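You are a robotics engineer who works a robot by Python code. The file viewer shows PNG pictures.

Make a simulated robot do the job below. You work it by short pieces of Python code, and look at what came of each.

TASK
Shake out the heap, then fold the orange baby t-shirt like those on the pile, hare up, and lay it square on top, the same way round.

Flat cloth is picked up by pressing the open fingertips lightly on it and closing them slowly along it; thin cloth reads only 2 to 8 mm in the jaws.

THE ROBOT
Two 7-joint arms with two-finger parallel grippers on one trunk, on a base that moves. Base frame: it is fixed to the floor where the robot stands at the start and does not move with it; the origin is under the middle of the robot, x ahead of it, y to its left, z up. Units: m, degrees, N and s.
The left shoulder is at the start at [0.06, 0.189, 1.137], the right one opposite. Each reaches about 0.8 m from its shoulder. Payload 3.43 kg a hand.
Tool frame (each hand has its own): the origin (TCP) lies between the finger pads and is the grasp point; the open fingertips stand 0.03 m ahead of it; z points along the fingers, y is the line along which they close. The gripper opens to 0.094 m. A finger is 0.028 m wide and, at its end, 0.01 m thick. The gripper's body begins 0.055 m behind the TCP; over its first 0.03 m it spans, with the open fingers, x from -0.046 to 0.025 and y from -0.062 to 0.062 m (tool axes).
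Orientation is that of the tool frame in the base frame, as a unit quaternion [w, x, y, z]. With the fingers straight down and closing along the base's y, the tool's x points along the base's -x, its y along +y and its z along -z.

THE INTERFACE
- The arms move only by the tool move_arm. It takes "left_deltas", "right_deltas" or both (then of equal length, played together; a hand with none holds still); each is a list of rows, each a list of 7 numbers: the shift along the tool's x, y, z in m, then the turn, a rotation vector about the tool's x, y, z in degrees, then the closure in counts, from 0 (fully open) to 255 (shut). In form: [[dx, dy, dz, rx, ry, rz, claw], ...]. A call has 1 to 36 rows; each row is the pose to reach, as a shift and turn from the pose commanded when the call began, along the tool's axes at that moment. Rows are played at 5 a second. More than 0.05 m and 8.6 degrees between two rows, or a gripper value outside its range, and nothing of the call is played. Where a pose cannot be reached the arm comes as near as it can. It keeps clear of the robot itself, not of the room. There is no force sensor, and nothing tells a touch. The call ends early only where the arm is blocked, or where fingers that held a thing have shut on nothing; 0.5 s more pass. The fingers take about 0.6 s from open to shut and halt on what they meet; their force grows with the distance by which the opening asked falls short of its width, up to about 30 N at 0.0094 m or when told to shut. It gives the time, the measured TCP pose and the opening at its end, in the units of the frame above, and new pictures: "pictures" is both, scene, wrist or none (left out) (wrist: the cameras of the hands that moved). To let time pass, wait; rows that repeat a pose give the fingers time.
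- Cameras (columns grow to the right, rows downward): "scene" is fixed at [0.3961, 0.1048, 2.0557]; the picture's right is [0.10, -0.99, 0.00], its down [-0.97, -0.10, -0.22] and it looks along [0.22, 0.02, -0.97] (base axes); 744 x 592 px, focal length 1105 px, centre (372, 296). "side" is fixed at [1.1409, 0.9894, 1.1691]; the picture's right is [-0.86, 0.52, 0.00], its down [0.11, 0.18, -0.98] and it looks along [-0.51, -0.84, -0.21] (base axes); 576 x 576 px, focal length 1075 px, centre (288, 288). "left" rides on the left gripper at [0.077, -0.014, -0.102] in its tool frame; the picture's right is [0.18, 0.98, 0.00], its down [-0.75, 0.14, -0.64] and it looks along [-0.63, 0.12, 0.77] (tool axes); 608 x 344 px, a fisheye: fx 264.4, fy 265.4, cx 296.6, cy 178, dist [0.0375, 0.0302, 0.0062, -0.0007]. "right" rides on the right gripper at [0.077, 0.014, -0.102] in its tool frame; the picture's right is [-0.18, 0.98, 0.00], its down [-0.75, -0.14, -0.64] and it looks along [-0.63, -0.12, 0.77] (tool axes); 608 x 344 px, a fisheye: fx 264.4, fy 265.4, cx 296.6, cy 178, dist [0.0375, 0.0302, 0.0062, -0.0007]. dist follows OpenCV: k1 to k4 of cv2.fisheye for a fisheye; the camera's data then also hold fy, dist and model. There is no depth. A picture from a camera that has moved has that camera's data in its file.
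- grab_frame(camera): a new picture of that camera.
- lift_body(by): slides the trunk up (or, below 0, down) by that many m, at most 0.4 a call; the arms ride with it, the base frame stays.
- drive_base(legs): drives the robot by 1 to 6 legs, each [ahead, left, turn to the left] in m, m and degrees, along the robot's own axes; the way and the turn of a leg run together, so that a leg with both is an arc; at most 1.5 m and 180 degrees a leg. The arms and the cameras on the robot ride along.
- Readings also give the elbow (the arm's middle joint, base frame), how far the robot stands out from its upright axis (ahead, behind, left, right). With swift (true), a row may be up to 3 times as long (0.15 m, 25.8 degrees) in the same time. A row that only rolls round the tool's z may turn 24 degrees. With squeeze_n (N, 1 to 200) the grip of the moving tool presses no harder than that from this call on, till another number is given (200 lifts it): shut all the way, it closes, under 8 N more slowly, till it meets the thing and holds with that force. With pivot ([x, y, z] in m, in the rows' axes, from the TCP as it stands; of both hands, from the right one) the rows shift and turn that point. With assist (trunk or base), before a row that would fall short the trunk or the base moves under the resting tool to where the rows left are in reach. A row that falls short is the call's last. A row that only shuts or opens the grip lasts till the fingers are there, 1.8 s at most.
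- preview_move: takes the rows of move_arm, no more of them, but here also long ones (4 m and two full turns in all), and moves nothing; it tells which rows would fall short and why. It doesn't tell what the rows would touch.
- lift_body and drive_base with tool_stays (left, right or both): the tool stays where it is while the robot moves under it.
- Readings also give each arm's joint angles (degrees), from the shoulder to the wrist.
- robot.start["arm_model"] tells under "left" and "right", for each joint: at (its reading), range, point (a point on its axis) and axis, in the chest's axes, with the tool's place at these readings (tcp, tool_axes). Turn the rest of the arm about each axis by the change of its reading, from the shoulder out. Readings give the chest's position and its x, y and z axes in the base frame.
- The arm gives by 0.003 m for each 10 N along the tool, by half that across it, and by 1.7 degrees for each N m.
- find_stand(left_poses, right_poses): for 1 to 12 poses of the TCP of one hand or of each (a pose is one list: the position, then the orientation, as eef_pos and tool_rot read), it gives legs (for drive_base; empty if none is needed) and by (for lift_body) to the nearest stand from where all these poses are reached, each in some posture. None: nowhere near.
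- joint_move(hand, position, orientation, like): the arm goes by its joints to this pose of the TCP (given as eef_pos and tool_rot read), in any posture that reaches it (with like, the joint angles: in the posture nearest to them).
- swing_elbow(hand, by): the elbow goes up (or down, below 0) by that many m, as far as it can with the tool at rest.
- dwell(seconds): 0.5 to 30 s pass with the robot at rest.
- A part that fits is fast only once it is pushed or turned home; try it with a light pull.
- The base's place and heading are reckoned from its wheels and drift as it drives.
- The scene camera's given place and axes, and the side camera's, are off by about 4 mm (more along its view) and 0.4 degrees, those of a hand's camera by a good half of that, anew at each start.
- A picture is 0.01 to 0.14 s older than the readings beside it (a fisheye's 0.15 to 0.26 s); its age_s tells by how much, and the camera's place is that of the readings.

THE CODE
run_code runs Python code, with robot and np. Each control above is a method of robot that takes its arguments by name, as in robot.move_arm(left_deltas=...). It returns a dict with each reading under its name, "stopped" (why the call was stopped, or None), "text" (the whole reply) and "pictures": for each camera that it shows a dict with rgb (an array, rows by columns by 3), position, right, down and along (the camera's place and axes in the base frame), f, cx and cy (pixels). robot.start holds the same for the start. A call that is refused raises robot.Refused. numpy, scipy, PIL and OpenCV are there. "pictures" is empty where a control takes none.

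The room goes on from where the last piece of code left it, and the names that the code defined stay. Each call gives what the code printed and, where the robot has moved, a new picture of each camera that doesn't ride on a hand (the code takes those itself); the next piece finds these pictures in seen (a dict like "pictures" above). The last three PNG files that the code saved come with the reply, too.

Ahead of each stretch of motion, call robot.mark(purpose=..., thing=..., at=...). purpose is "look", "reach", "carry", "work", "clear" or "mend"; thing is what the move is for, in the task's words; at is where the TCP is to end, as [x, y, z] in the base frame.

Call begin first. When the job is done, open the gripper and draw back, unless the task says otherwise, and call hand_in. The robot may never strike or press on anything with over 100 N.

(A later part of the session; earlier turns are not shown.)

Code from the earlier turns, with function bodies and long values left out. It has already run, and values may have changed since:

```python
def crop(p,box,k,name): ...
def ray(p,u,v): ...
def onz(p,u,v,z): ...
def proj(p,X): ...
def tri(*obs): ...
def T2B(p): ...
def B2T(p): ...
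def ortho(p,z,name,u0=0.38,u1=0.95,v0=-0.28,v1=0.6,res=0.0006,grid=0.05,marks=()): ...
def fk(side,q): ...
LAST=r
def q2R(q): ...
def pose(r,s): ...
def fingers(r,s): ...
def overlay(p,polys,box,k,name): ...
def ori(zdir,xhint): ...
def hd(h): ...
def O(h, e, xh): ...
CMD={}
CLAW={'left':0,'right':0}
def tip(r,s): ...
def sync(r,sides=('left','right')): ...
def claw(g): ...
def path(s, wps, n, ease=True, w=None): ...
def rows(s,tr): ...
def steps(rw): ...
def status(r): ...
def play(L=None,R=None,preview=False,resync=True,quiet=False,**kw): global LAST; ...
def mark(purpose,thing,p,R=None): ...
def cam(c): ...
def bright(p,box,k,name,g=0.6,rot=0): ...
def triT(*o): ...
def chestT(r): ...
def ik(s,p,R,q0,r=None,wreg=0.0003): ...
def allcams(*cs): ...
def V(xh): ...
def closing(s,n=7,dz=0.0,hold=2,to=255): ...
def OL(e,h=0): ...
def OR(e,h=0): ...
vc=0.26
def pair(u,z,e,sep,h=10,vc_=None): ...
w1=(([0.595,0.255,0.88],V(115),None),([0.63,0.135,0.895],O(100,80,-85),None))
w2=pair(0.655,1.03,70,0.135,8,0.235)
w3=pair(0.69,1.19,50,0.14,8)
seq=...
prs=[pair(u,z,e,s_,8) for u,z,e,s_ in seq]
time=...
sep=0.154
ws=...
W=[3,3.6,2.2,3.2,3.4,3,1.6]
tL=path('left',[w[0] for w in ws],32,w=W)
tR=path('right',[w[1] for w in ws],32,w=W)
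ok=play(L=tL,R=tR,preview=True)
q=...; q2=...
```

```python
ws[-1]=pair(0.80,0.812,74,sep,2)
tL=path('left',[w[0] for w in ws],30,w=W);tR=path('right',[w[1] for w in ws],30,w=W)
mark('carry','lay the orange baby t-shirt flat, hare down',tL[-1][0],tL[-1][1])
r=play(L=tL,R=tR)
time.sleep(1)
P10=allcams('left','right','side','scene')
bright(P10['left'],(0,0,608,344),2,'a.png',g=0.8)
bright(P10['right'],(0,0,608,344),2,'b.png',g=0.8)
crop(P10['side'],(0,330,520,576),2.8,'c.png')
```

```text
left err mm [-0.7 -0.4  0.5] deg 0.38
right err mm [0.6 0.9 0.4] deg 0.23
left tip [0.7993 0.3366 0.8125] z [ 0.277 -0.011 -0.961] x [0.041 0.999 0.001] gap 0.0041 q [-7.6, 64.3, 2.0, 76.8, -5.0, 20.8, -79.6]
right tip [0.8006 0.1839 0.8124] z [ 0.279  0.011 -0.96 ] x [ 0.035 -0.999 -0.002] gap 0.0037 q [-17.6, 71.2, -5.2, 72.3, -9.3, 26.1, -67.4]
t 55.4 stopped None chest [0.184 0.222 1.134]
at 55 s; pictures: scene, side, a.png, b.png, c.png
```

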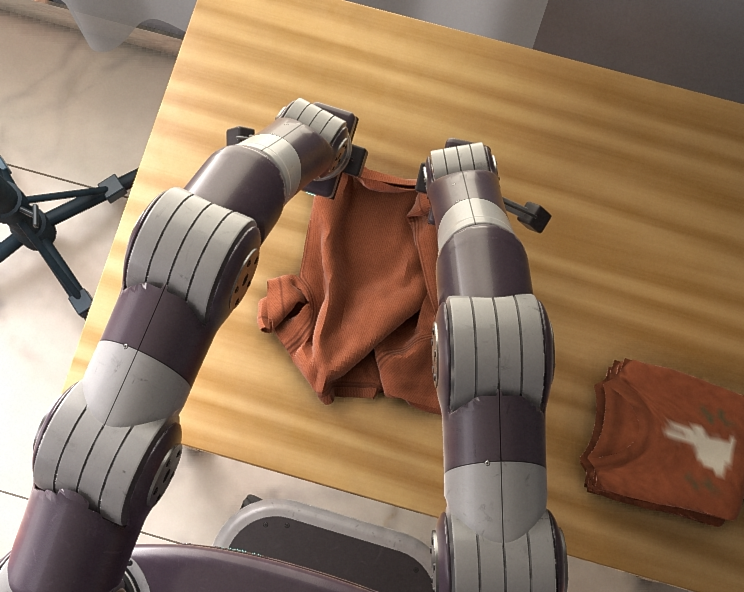

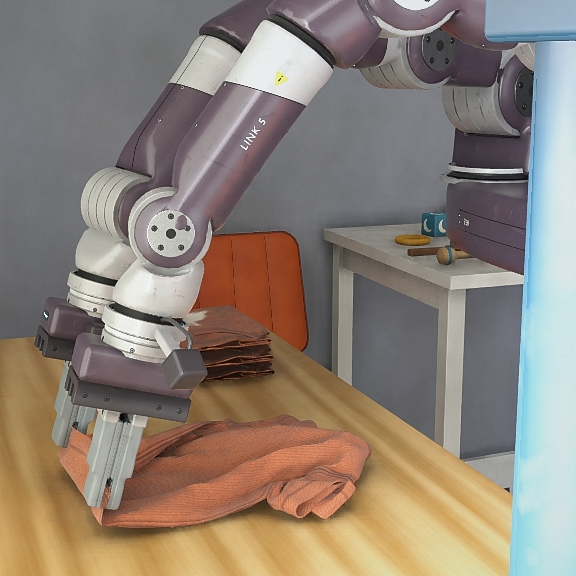

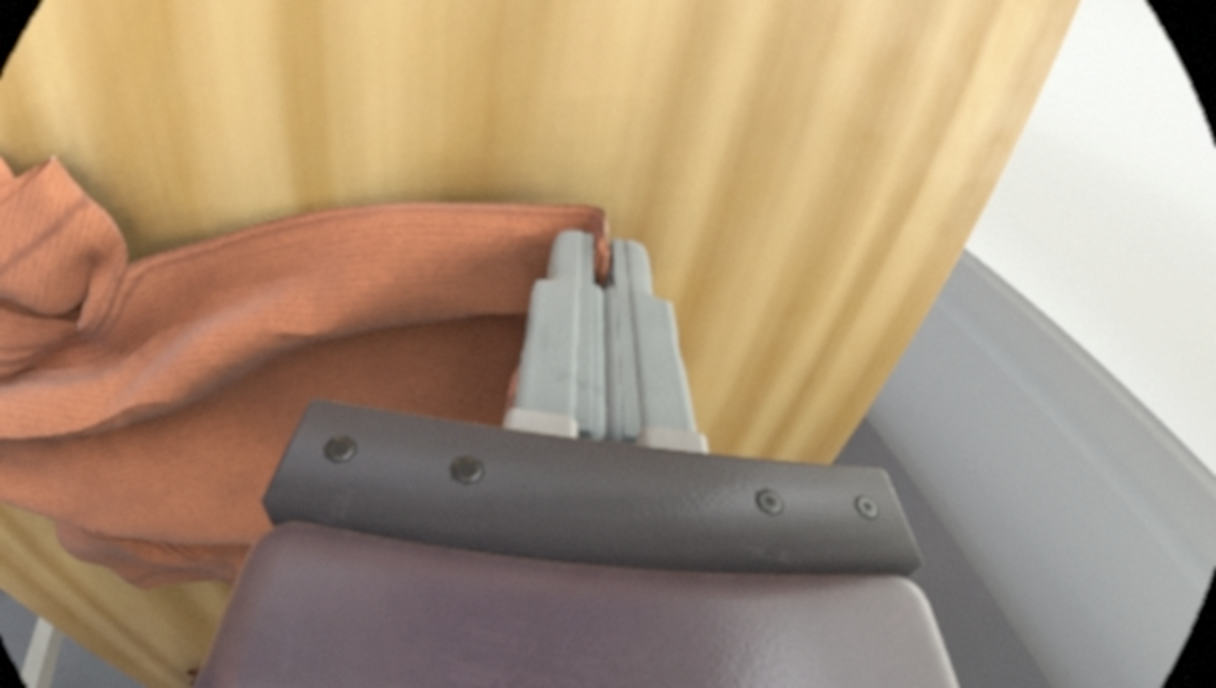

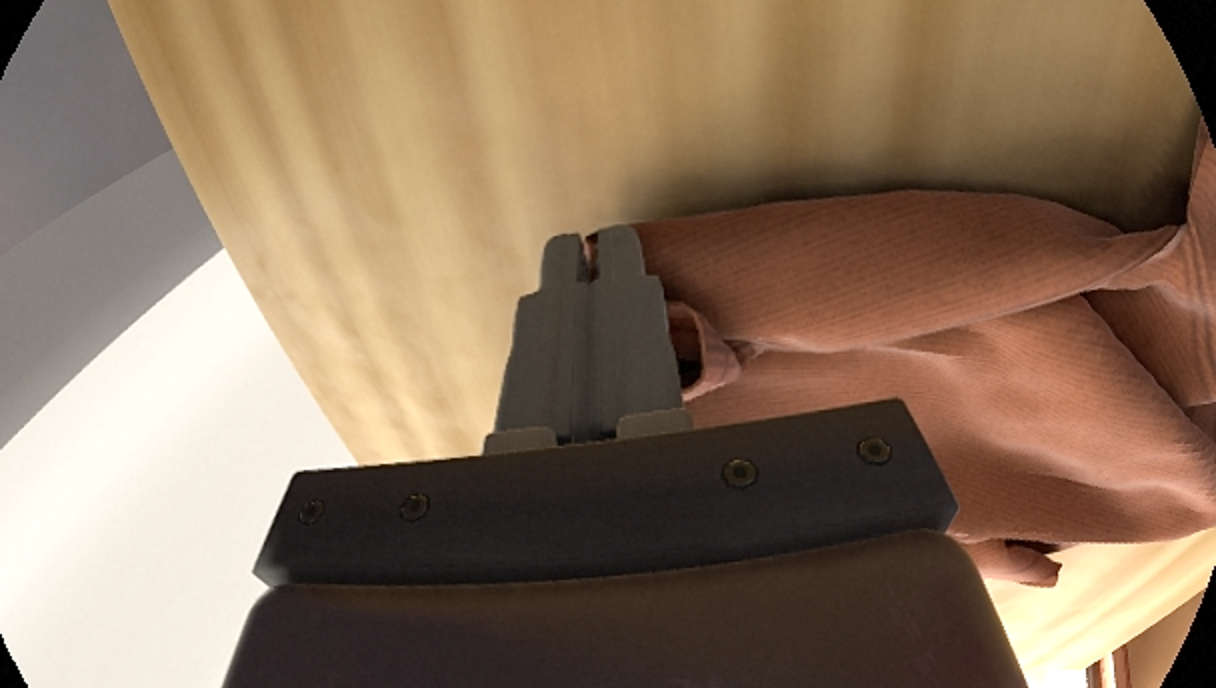

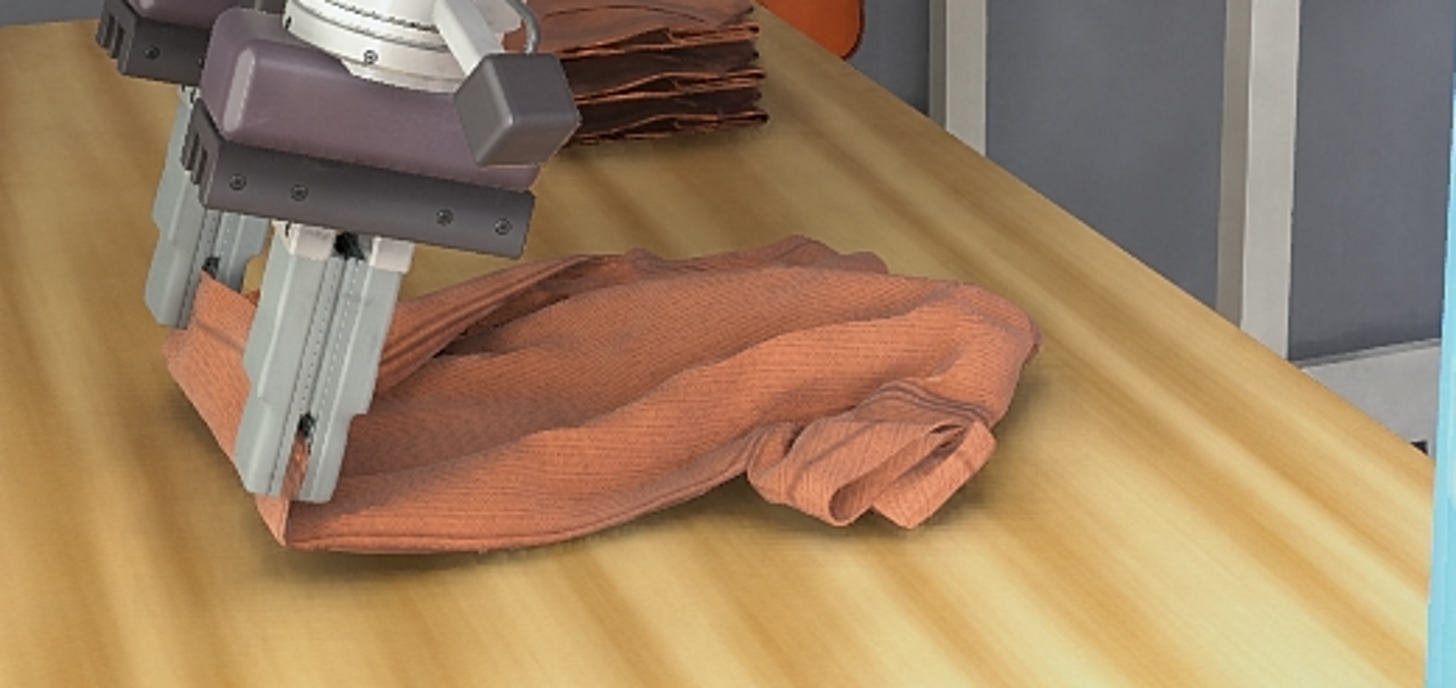

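```python
a,b=pair(0.808,0.80,74,sep,2);a2,b2=pair(0.825,0.812,72,sep,2);a3,b3=pair(0.815,0.875,74,0.19,2)
pL=np.array([0.60,0.47,0.92]);pR=np.array([0.60,0.02,0.95])
W=[1.2,1.5,1.6,5]
tL=path('left',[(a[0],a[1],claw(0.022)),(a2[0],a2[1],claw(0.04)),(a3[0],a3[1],claw(0.05)),(pL,V(90),claw(0.055))],19,w=W)
tR=path('right',[(b[0],b[1],claw(0.022)),(b2[0],b2[1],claw(0.04)),(b3[0],b3[1],claw(0.05)),(pR,V(-90),claw(0.055))],19,w=W)
ok=play(L=tL,R=tR,preview=True)
if 'every row' in ok:
    mark('clear','hem of the orange baby t-shirt',pL)
    r=play(L=tL,R=tR)
    P11=allcams('left','right','side','scene')
    ortho(P11['scene'],0.79,'a.png',0.44,0.90,0.0,0.50,0.0004,0.05)
    crop(P11['side'],(0,330,520,576),2.8,'c.png')
```

```text
{'left_deltas': (19, (np.float64(0.0369), np.float64(1.82))), 'right_deltas': (19, (np.float64(0.0394), np.float64(1.82)))}
every row is in reach
left err mm [-0.8 -1.4  0.1] deg 0.63
right err mm [0.1 0.7 0.4] deg 0.26
left tip [0.5992 0.4686 0.9201] z [ 0.    -0.003 -1.   ] x [-0.011  1.    -0.003] gap 0.0559 q [10.3, 28.5, 9.4, 114.1, 0.4, 28.1, -99.3]
right tip [0.6001 0.0207 0.9504] z [-0.003  0.003 -1.   ] x [ 0.002 -1.    -0.003] gap 0.0533 q [1.3, 28.0, 2.0, 117.0, 0.3, 33.0, -92.4]
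t 59.6 stopped None chest [0.183 0.222 1.134]
at 60 s; pictures: scene, side, a.png, c.png
```

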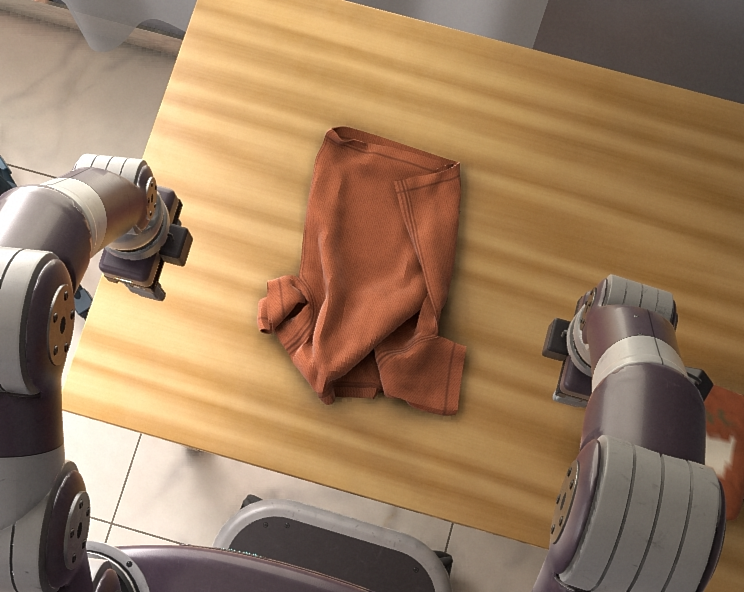

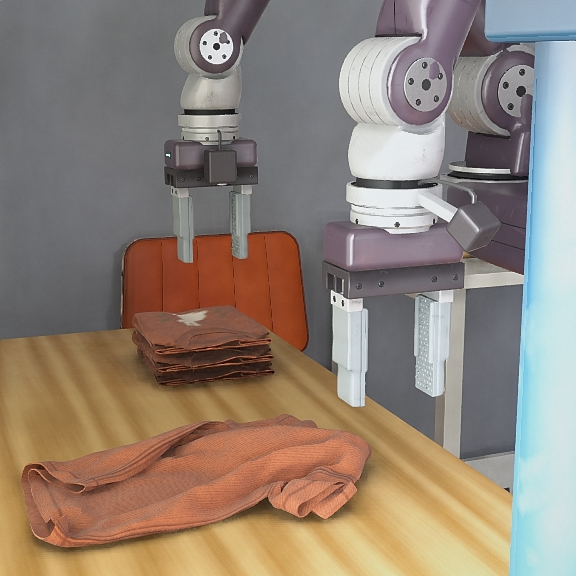

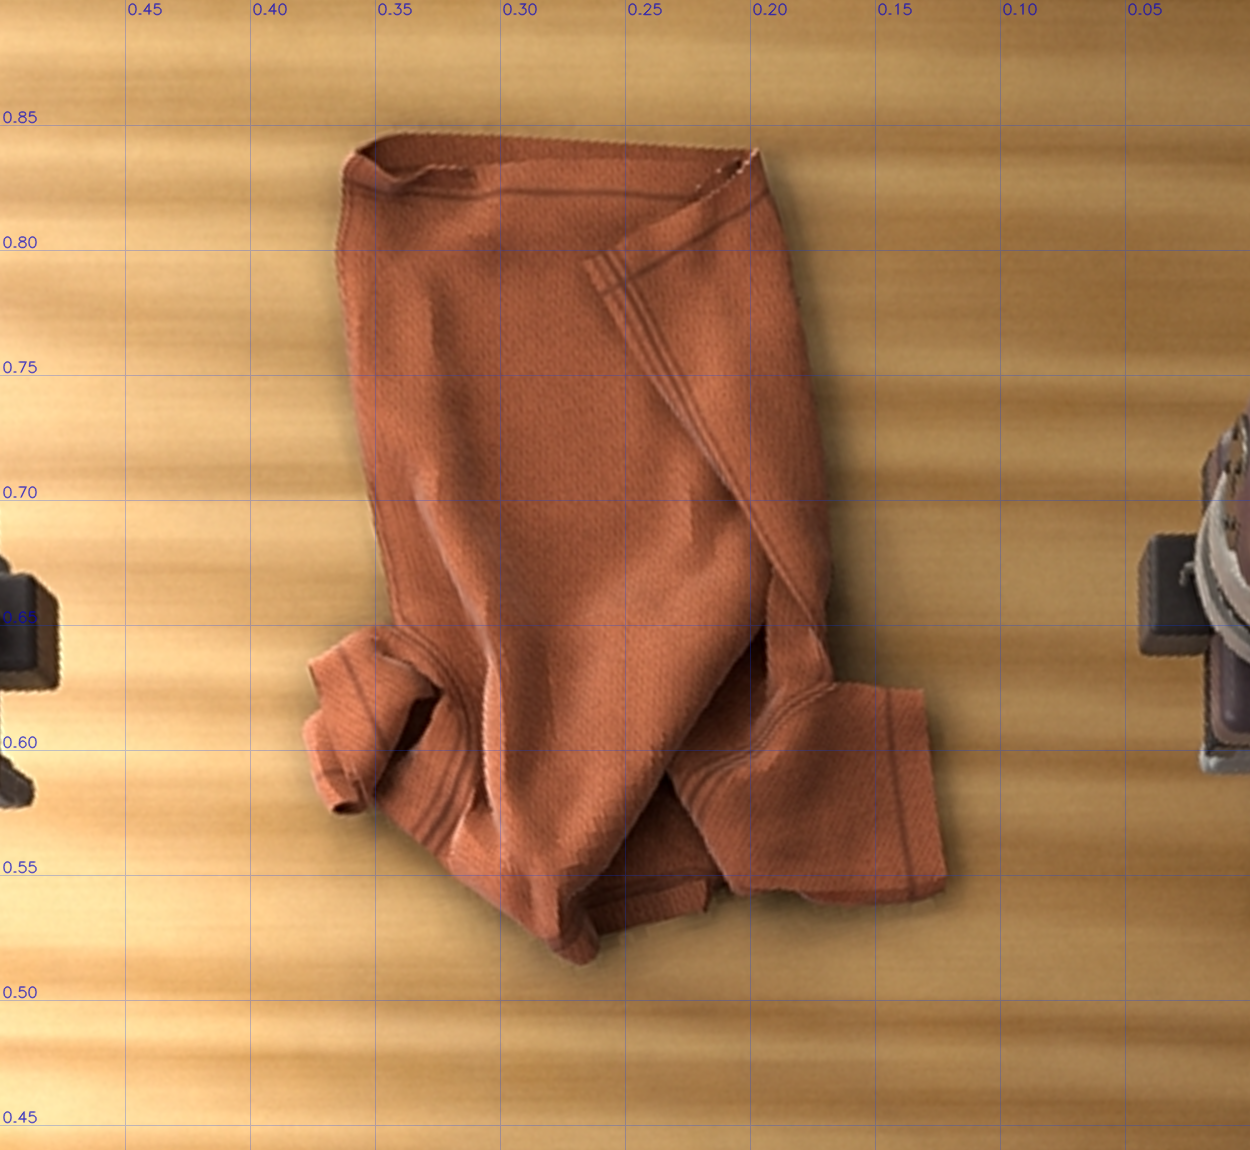

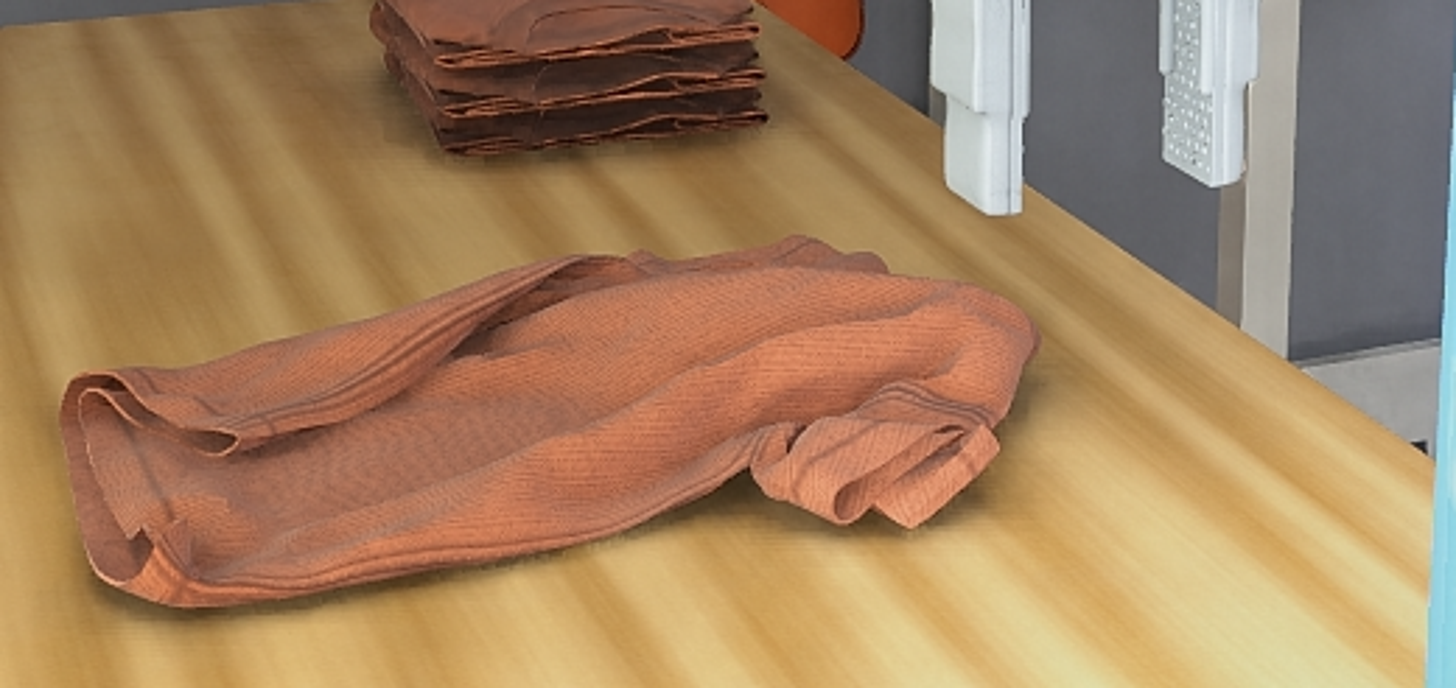

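```python
bright(P11['scene'],(245,260,475,425),6,'a.png',g=0.7)
bright(P11['right'],(200,120,440,260),5,'b.png',g=0.7)
bright(P11['left'],(150,100,400,260),5,'c.png',g=0.8)
```

```text
at 60 s; pictures: a.png, b.png, c.png
```

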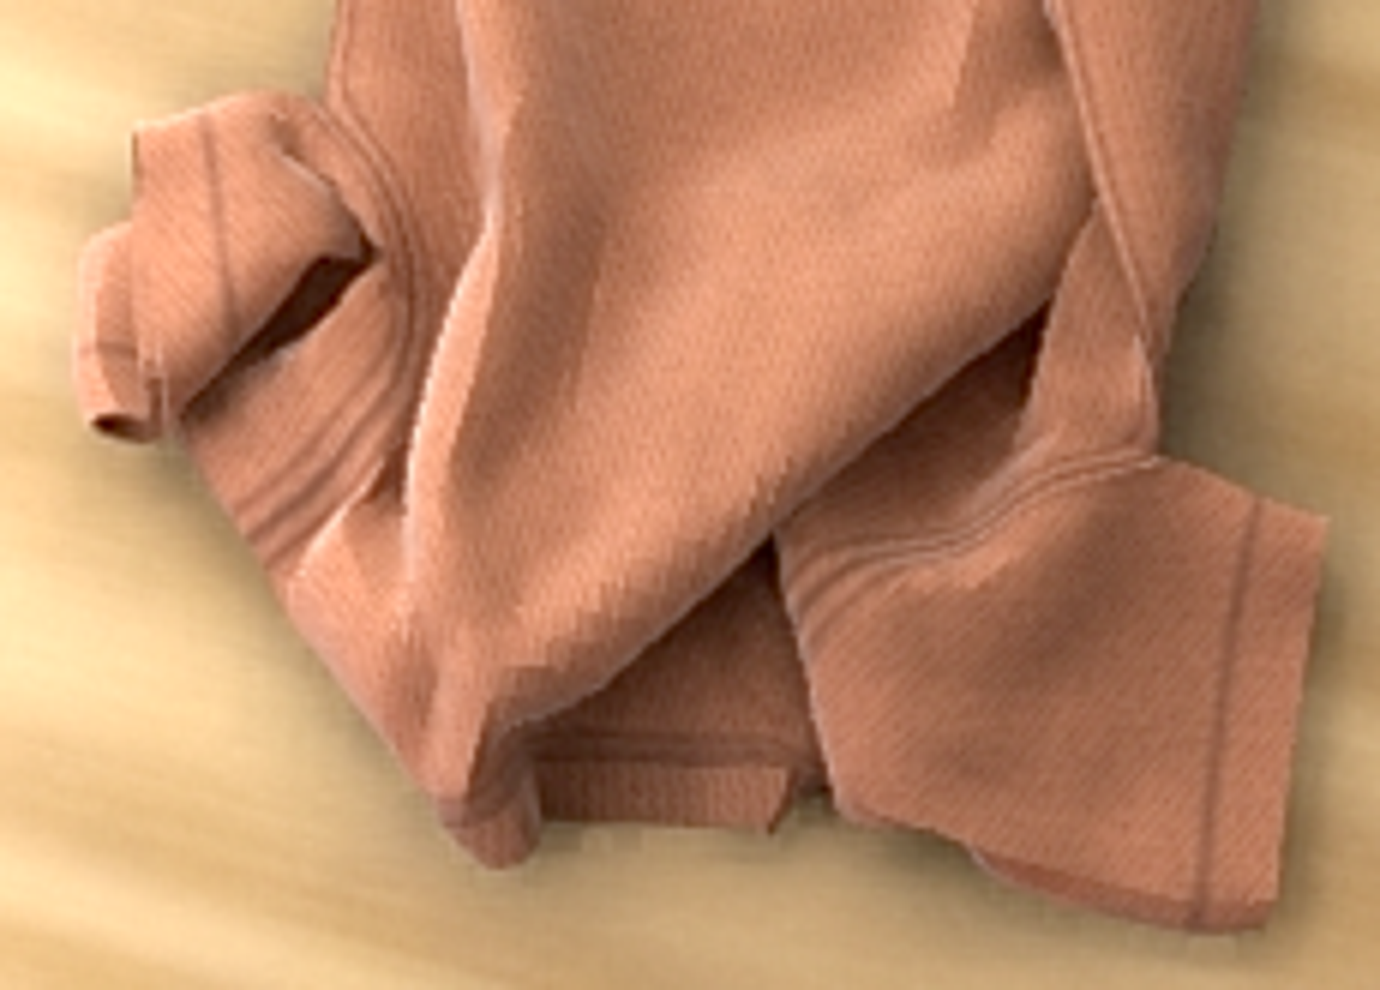

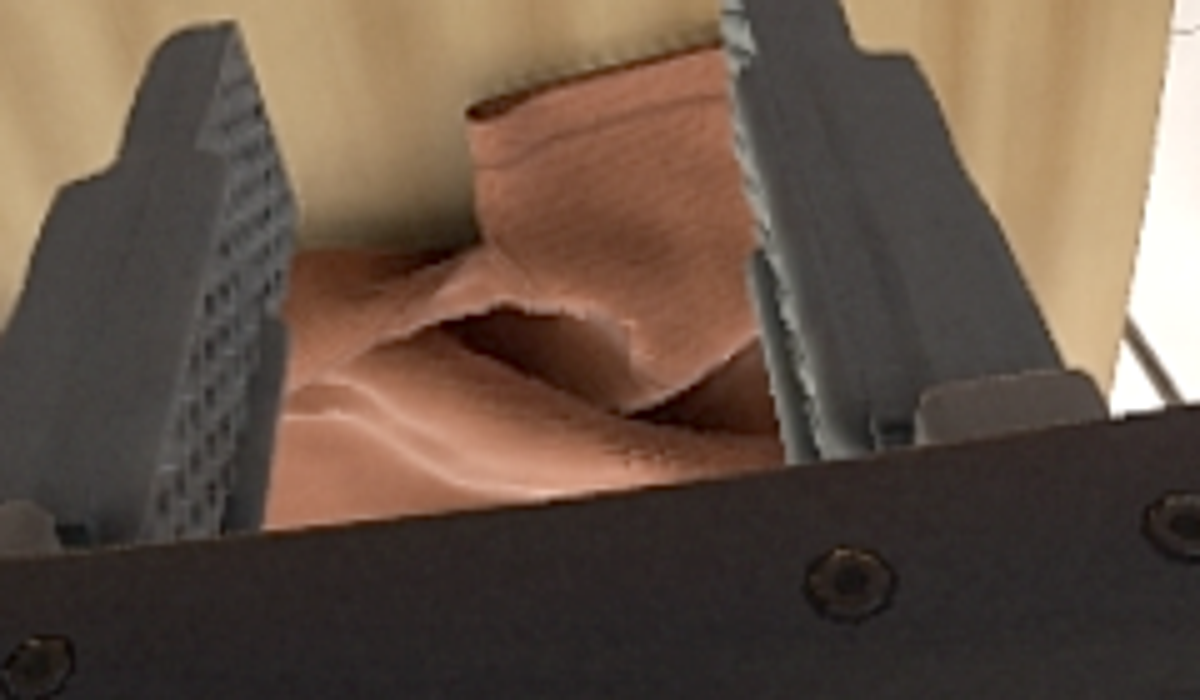

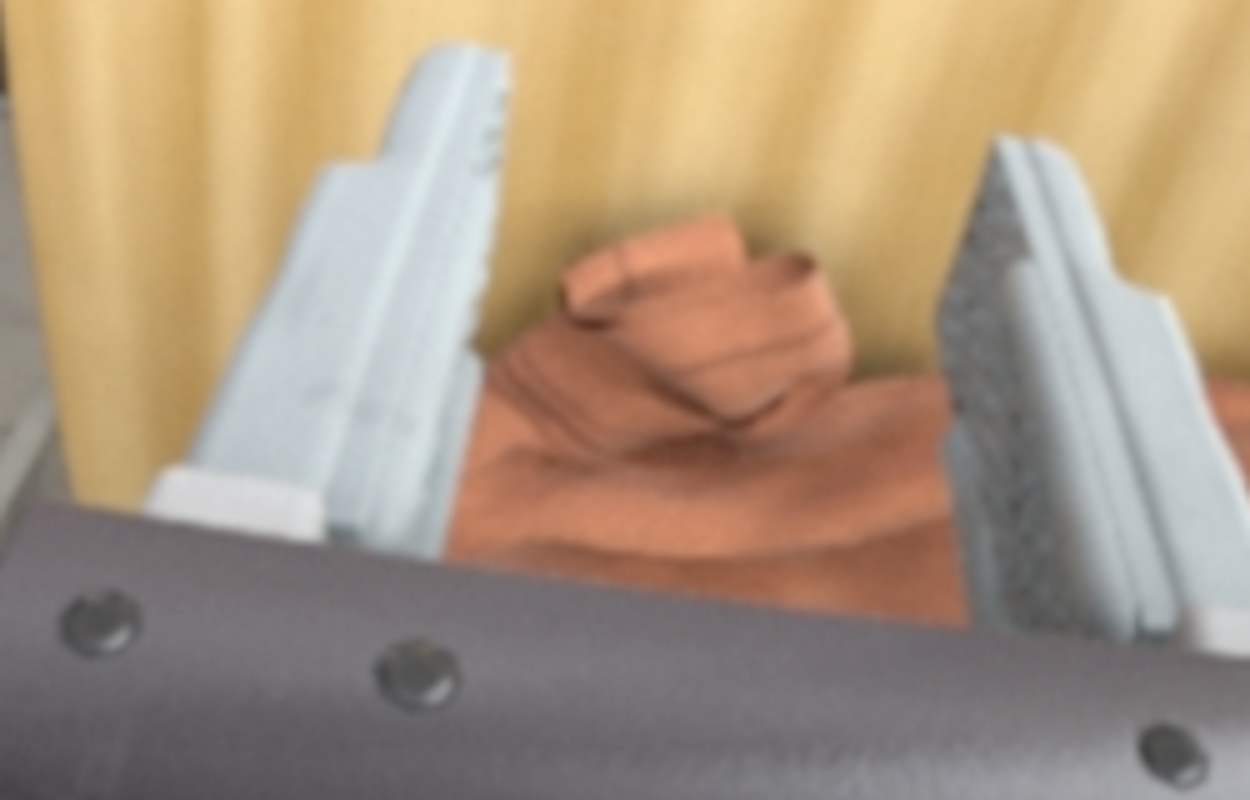

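```python
gL=np.array([0.573,0.332,0.7825]);RL=V(65)
gR=np.array([0.552,0.157,0.782]);RR=V(-90)
W=[3,1.6]
tL=path('left',[(gL+[0,0.006,0.045],RL,claw(0.042)),(gL,None,None)],13,w=W)
tR=path('right',[(gR+[0,-0.006,0.045],RR,claw(0.045)),(gR,None,None)],13,w=W)
ok=play(L=tL,R=tR,preview=True)
if 'every row' in ok:
    mark('reach','shoulders of the orange baby t-shirt',gL)
    r=play(L=tL,R=tR,resync=False)
    P12=allcams('left','right','side','scene')
    bright(P12['left'],(170,20,440,220),4.4,'a.png',g=0.8)
    bright(P12['right'],(170,20,440,220),4.4,'b.png',g=0.8)
```

```text
{'left_deltas': (13, (np.float64(0.0298), np.float64(3.74))), 'right_deltas': (13, (np.float64(0.034), np.float64(0.04)))}
every row is in reach
left err mm [-0.5  0.2  1.6] deg 0.38
right err mm [ 0.7 -0.3  2.5] deg 0.2
left tip [0.5725 0.3322 0.7841] z [ 0.004  0.005 -1.   ] x [0.425 0.905 0.006] gap 0.0418 q [-12.8, 44.6, 20.1, 108.5, -3.3, 6.6, -98.2]
right tip [0.5527 0.1567 0.7845] z [ 0.003  0.    -1.   ] x [ 0.002 -1.    -0.   ] gap 0.0462 q [-22.5, 47.4, 14.9, 111.8, -1.0, 5.7, -67.3]
t 62.5 stopped None chest [0.182 0.222 1.135]
at 63 s; pictures: scene, side, a.png, b.png
```

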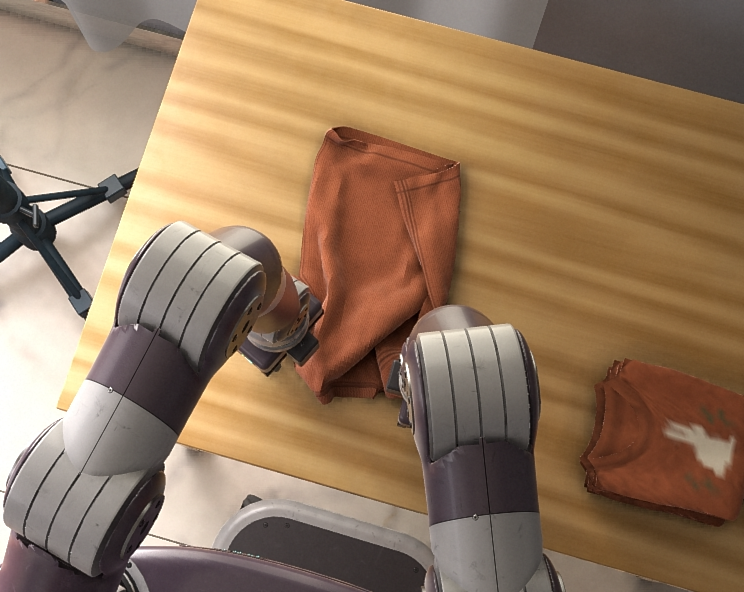

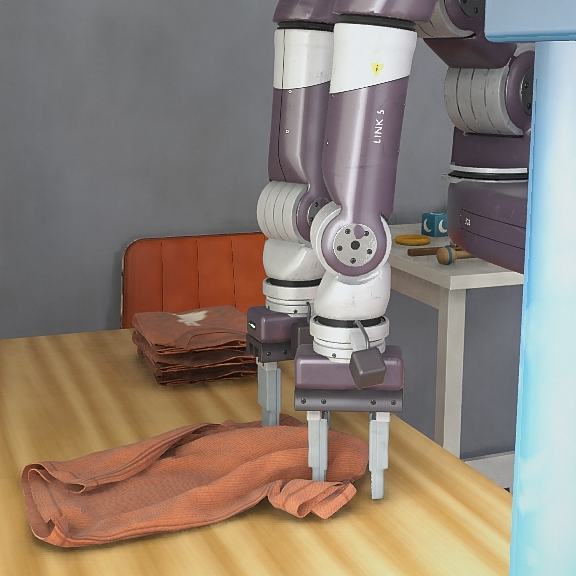

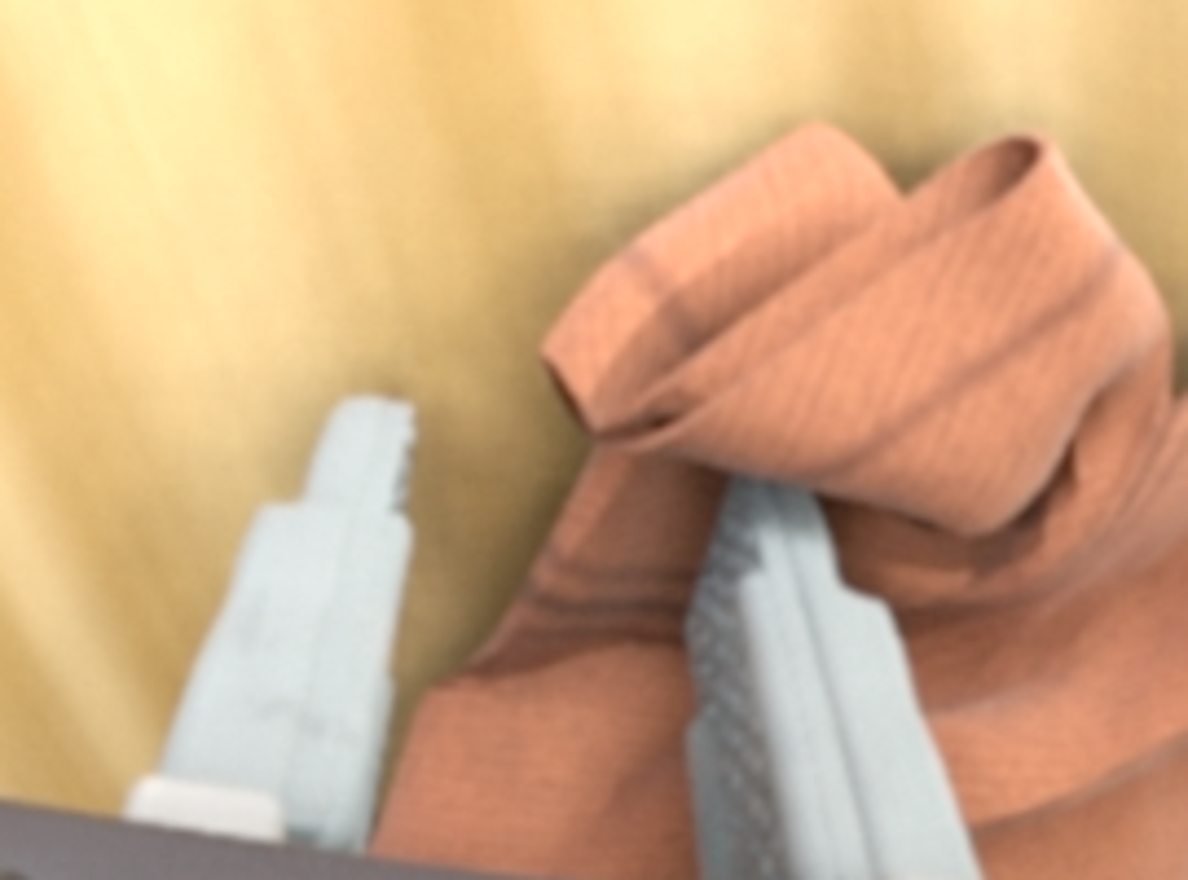

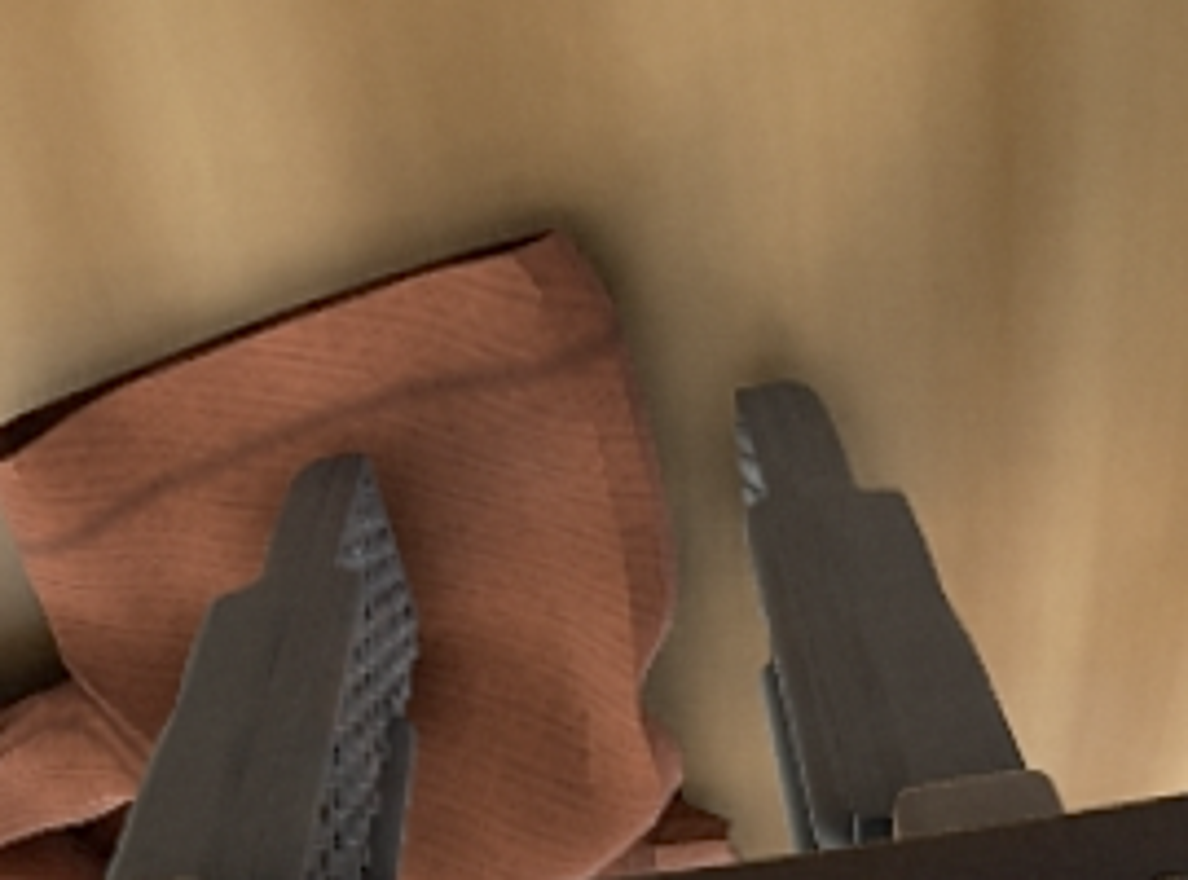

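```python
def closing(s,n=6,dz=0.0015,hold=1,to=255):
    p,R=CMD[s];cs=list(np.linspace(CLAW[s],to,n+1)[1:])+[to]*hold
    return [(p+[0,0,dz*min(1,(i+1)/n)],R,c) for i,c in enumerate(cs)]
mark('work','pinch the shoulders',gL)
r=play(L=closing('left',dz=0.001),R=closing('right',dz=0.0012),resync=False)
P13=allcams('left','right')
bright(P13['left'],(170,20,440,220),3,'a.png',g=0.8)
bright(P13['right'],(170,20,440,220),3,'b.png',g=0.8)
if min(r['left_finger_gap'],r['right_finger_gap'])>0.002:
    vc=0.235
    w1=(([0.585,0.345,0.86],V(78),None),([0.58,0.14,0.855],V(-90),None))
    w2=pair(0.66,1.0,76,0.24,5)
    w3=pair(0.73,1.16,56,0.255,5)
    W=[1,1.3,1.4]
    tL=path('left',[w1[0],w2[0],w3[0]],18,w=W);tR=path('right',[w1[1],w2[1],(w3[1][0]+[0,0,-0.012],w3[1][1],None)],18,w=W)
    ok=play(L=tL,R=tR,preview=True)
    if 'every row' in ok:
        mark('work','shake out the shirt by its shoulders',w3[0][0],w3[0][1])
        r=play(L=tL,R=tR)
        P14=allcams('left','right','side','scene')
        bright(P14['left'],(0,0,608,344),2,'a.png',g=0.8)
        bright(P14['right'],(0,0,608,344),2,'b.png',g=0.8)
        crop(P14['side'],(0,0,400,520),2.4,'c.png')
```

```text
left err mm [-1.3  0.1  0.8] deg 0.26
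right err mm [1.4 0.3 1. ] deg 0.55
left tip [0.5717 0.3321 0.7843] z [ 0.002  0.004 -1.   ] x [0.422 0.906 0.004] gap 0.0022 q [-12.8, 44.6, 19.9, 108.9, -2.7, 6.4, -98.8]
right tip [0.5534 0.1573 0.7842] z [ 0.007  0.002 -1.   ] x [-0.006 -1.    -0.002] gap 0.0033 q [-22.5, 47.3, 15.0, 111.8, -1.1, 5.4, -66.7]
t 66.0 stopped None chest [0.183 0.222 1.134]
{'left_deltas': (18, (np.float64(0.031), np.float64(3.41))), 'right_deltas': (18, (np.float64(0.0326), np.float64(3.41)))}
every row is in reach
left err mm [-0.9 -0.9  0.2] deg 0.65
right err mm [ 0.7 -0.6  0.4] deg 0.37
left tip [0.7291 0.3616 1.1602] z [ 0.553 -0.05  -0.832] x [0.096 0.995 0.004] gap 0.0022 q [-5.2, 11.3, -0.2, 103.9, -0.8, 31.2, -89.1]
right tip [0.7307 0.1069 1.1484] z [ 0.562  0.048 -0.826] x [ 0.084 -0.996 -0.   ] gap 0.0033 q [-10.8, 15.2, -3.6, 105.7, -6.0, 28.6, -80.5]
t 70.0 stopped None chest [0.183 0.222 1.134]
at 71 s; pictures: scene, side, a.png, b.png, c.png
```

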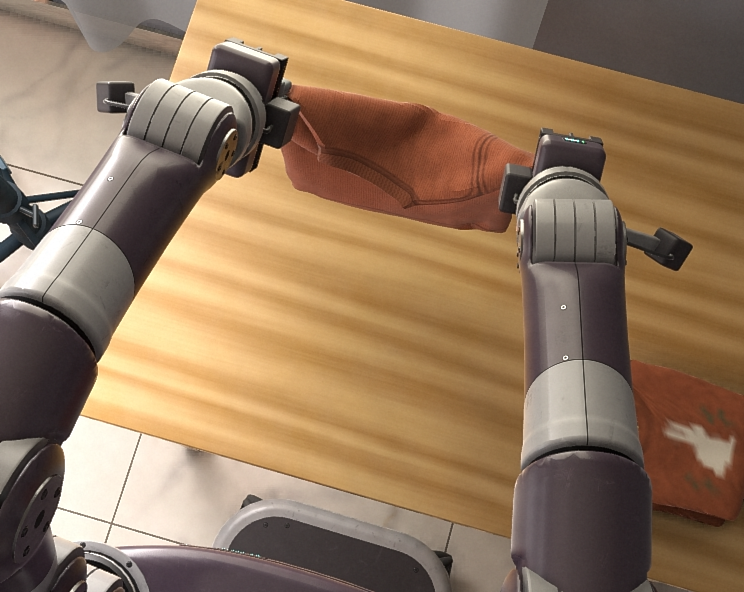

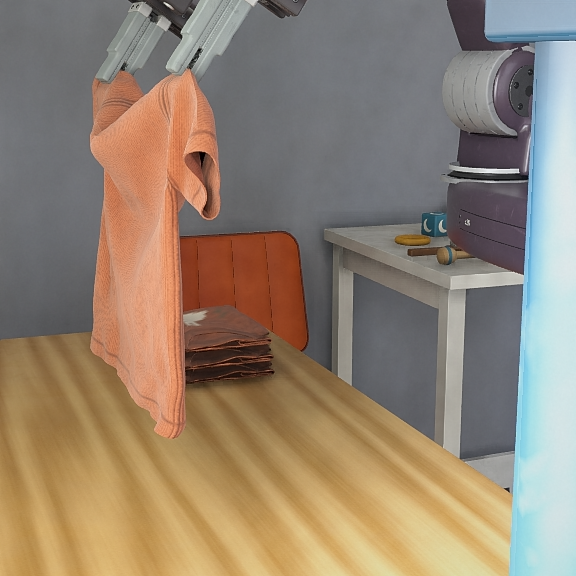

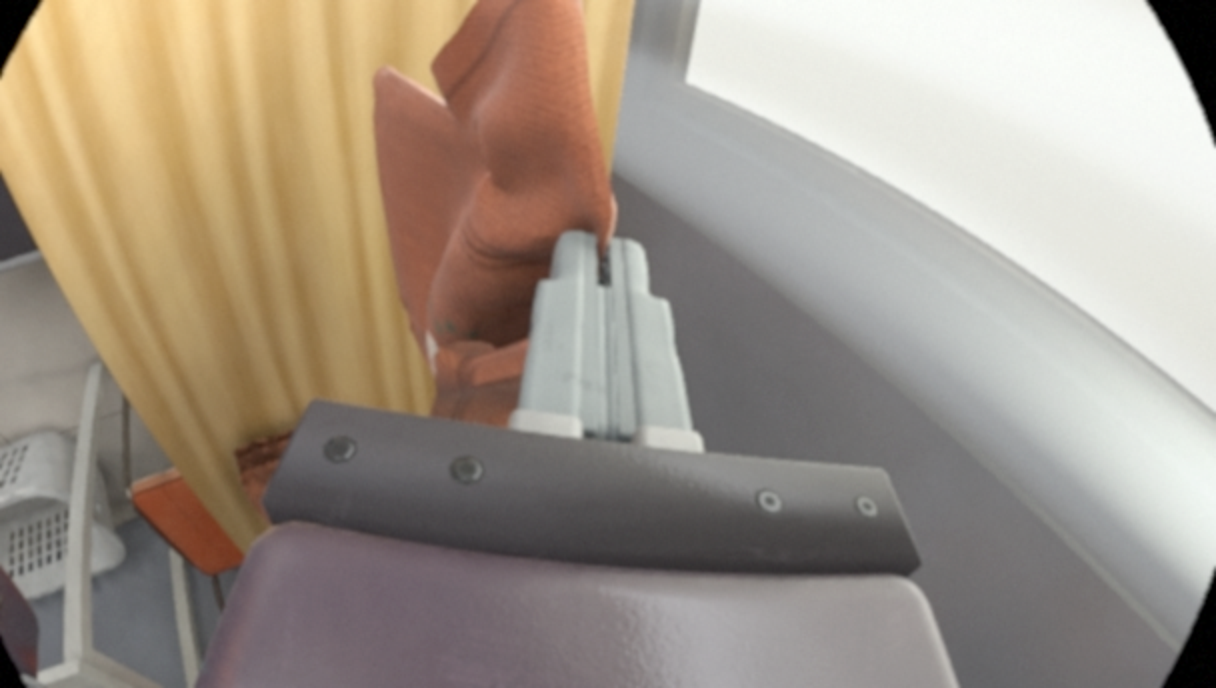

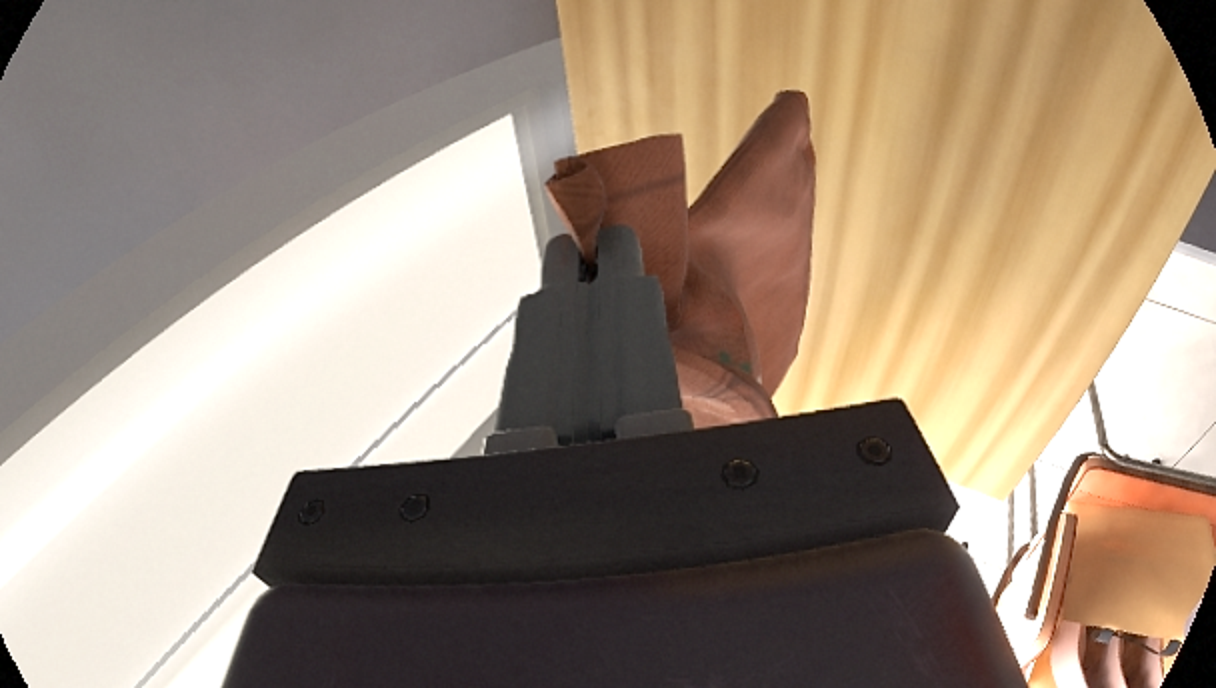

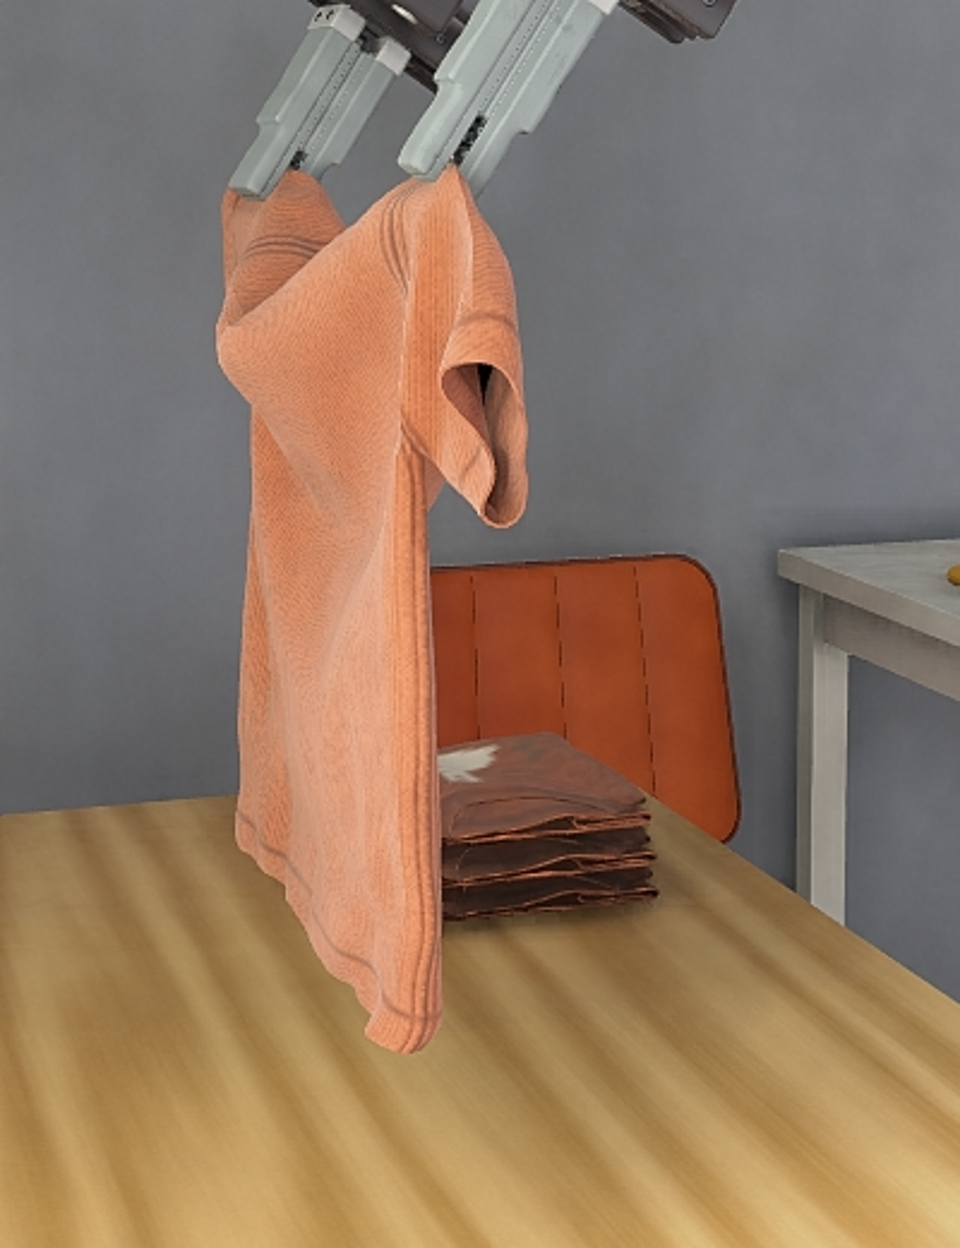

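```python
vc=0.228
def pr(u,z,e,sep,du=0.0,dz=0.0):
    return (np.array([u,vc+sep/2,z]),O(-7,e,90),None),(np.array([u+du,vc-sep/2,z+dz]),O(10,e,-90),None)
ws=[pr(0.80,1.135,54,0.258,0,-0.012),pr(0.825,1.10,54,0.26,0,-0.012),pr(0.79,1.06,60,0.26,0.002,-0.012),pr(0.70,0.98,72,0.26,0.006,-0.009),pr(0.60,0.89,85,0.263,0.01,-0.006),pr(0.535,0.835,93,0.267,0.012,-0.002),pr(0.51,0.818,95,0.27,0.013,0)]
W=[2.6,1.6,1.8,3.6,4,3,1.6]
tL=path('left',[w[0] for w in ws],30,w=W);tR=path('right',[w[1] for w in ws],30,w=W)
ok=play(L=tL,R=tR,preview=True)
if 'every row' in ok:
    mark('carry','lay the orange baby t-shirt flat, hare down',tL[-1][0],tL[-1][1])
    r=play(L=tL,R=tR)
    P15=allcams('left','right','side','scene')
    bright(P15['left'],(0,0,608,344),2,'a.png',g=0.8)
    bright(P15['right'],(0,0,608,344),2,'b.png',g=0.8)
    crop(P15['side'],(0,330,520,576),2.8,'c.png')
```

```text
{'left_deltas': (30, (np.float64(0.0219), np.float64(2.21))), 'right_deltas': (30, (np.float64(0.0211), np.float64(2.22)))}
every row is in reach
left err mm [ 1.4 -1.6 -0.1] deg 0.45
right err mm [-2.1 -0.6  0.9] deg 0.45
left tip [0.5114 0.3614 0.8179] z [-0.086  0.006 -0.996] x [-0.006  1.     0.007] gap 0.0022 q [-9.2, 32.4, 26.6, 117.4, 3.2, 8.3, -82.9]
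right tip [0.5209 0.0924 0.8189] z [-0.092 -0.016 -0.996] x [-0.003 -1.     0.017] gap 0.0033 q [-12.7, 36.4, 20.8, 116.9, 0.9, 11.1, -78.9]
t 78.6 stopped None chest [0.183 0.222 1.134]
at 79 s; pictures: scene, side, a.png, b.png, c.png
```

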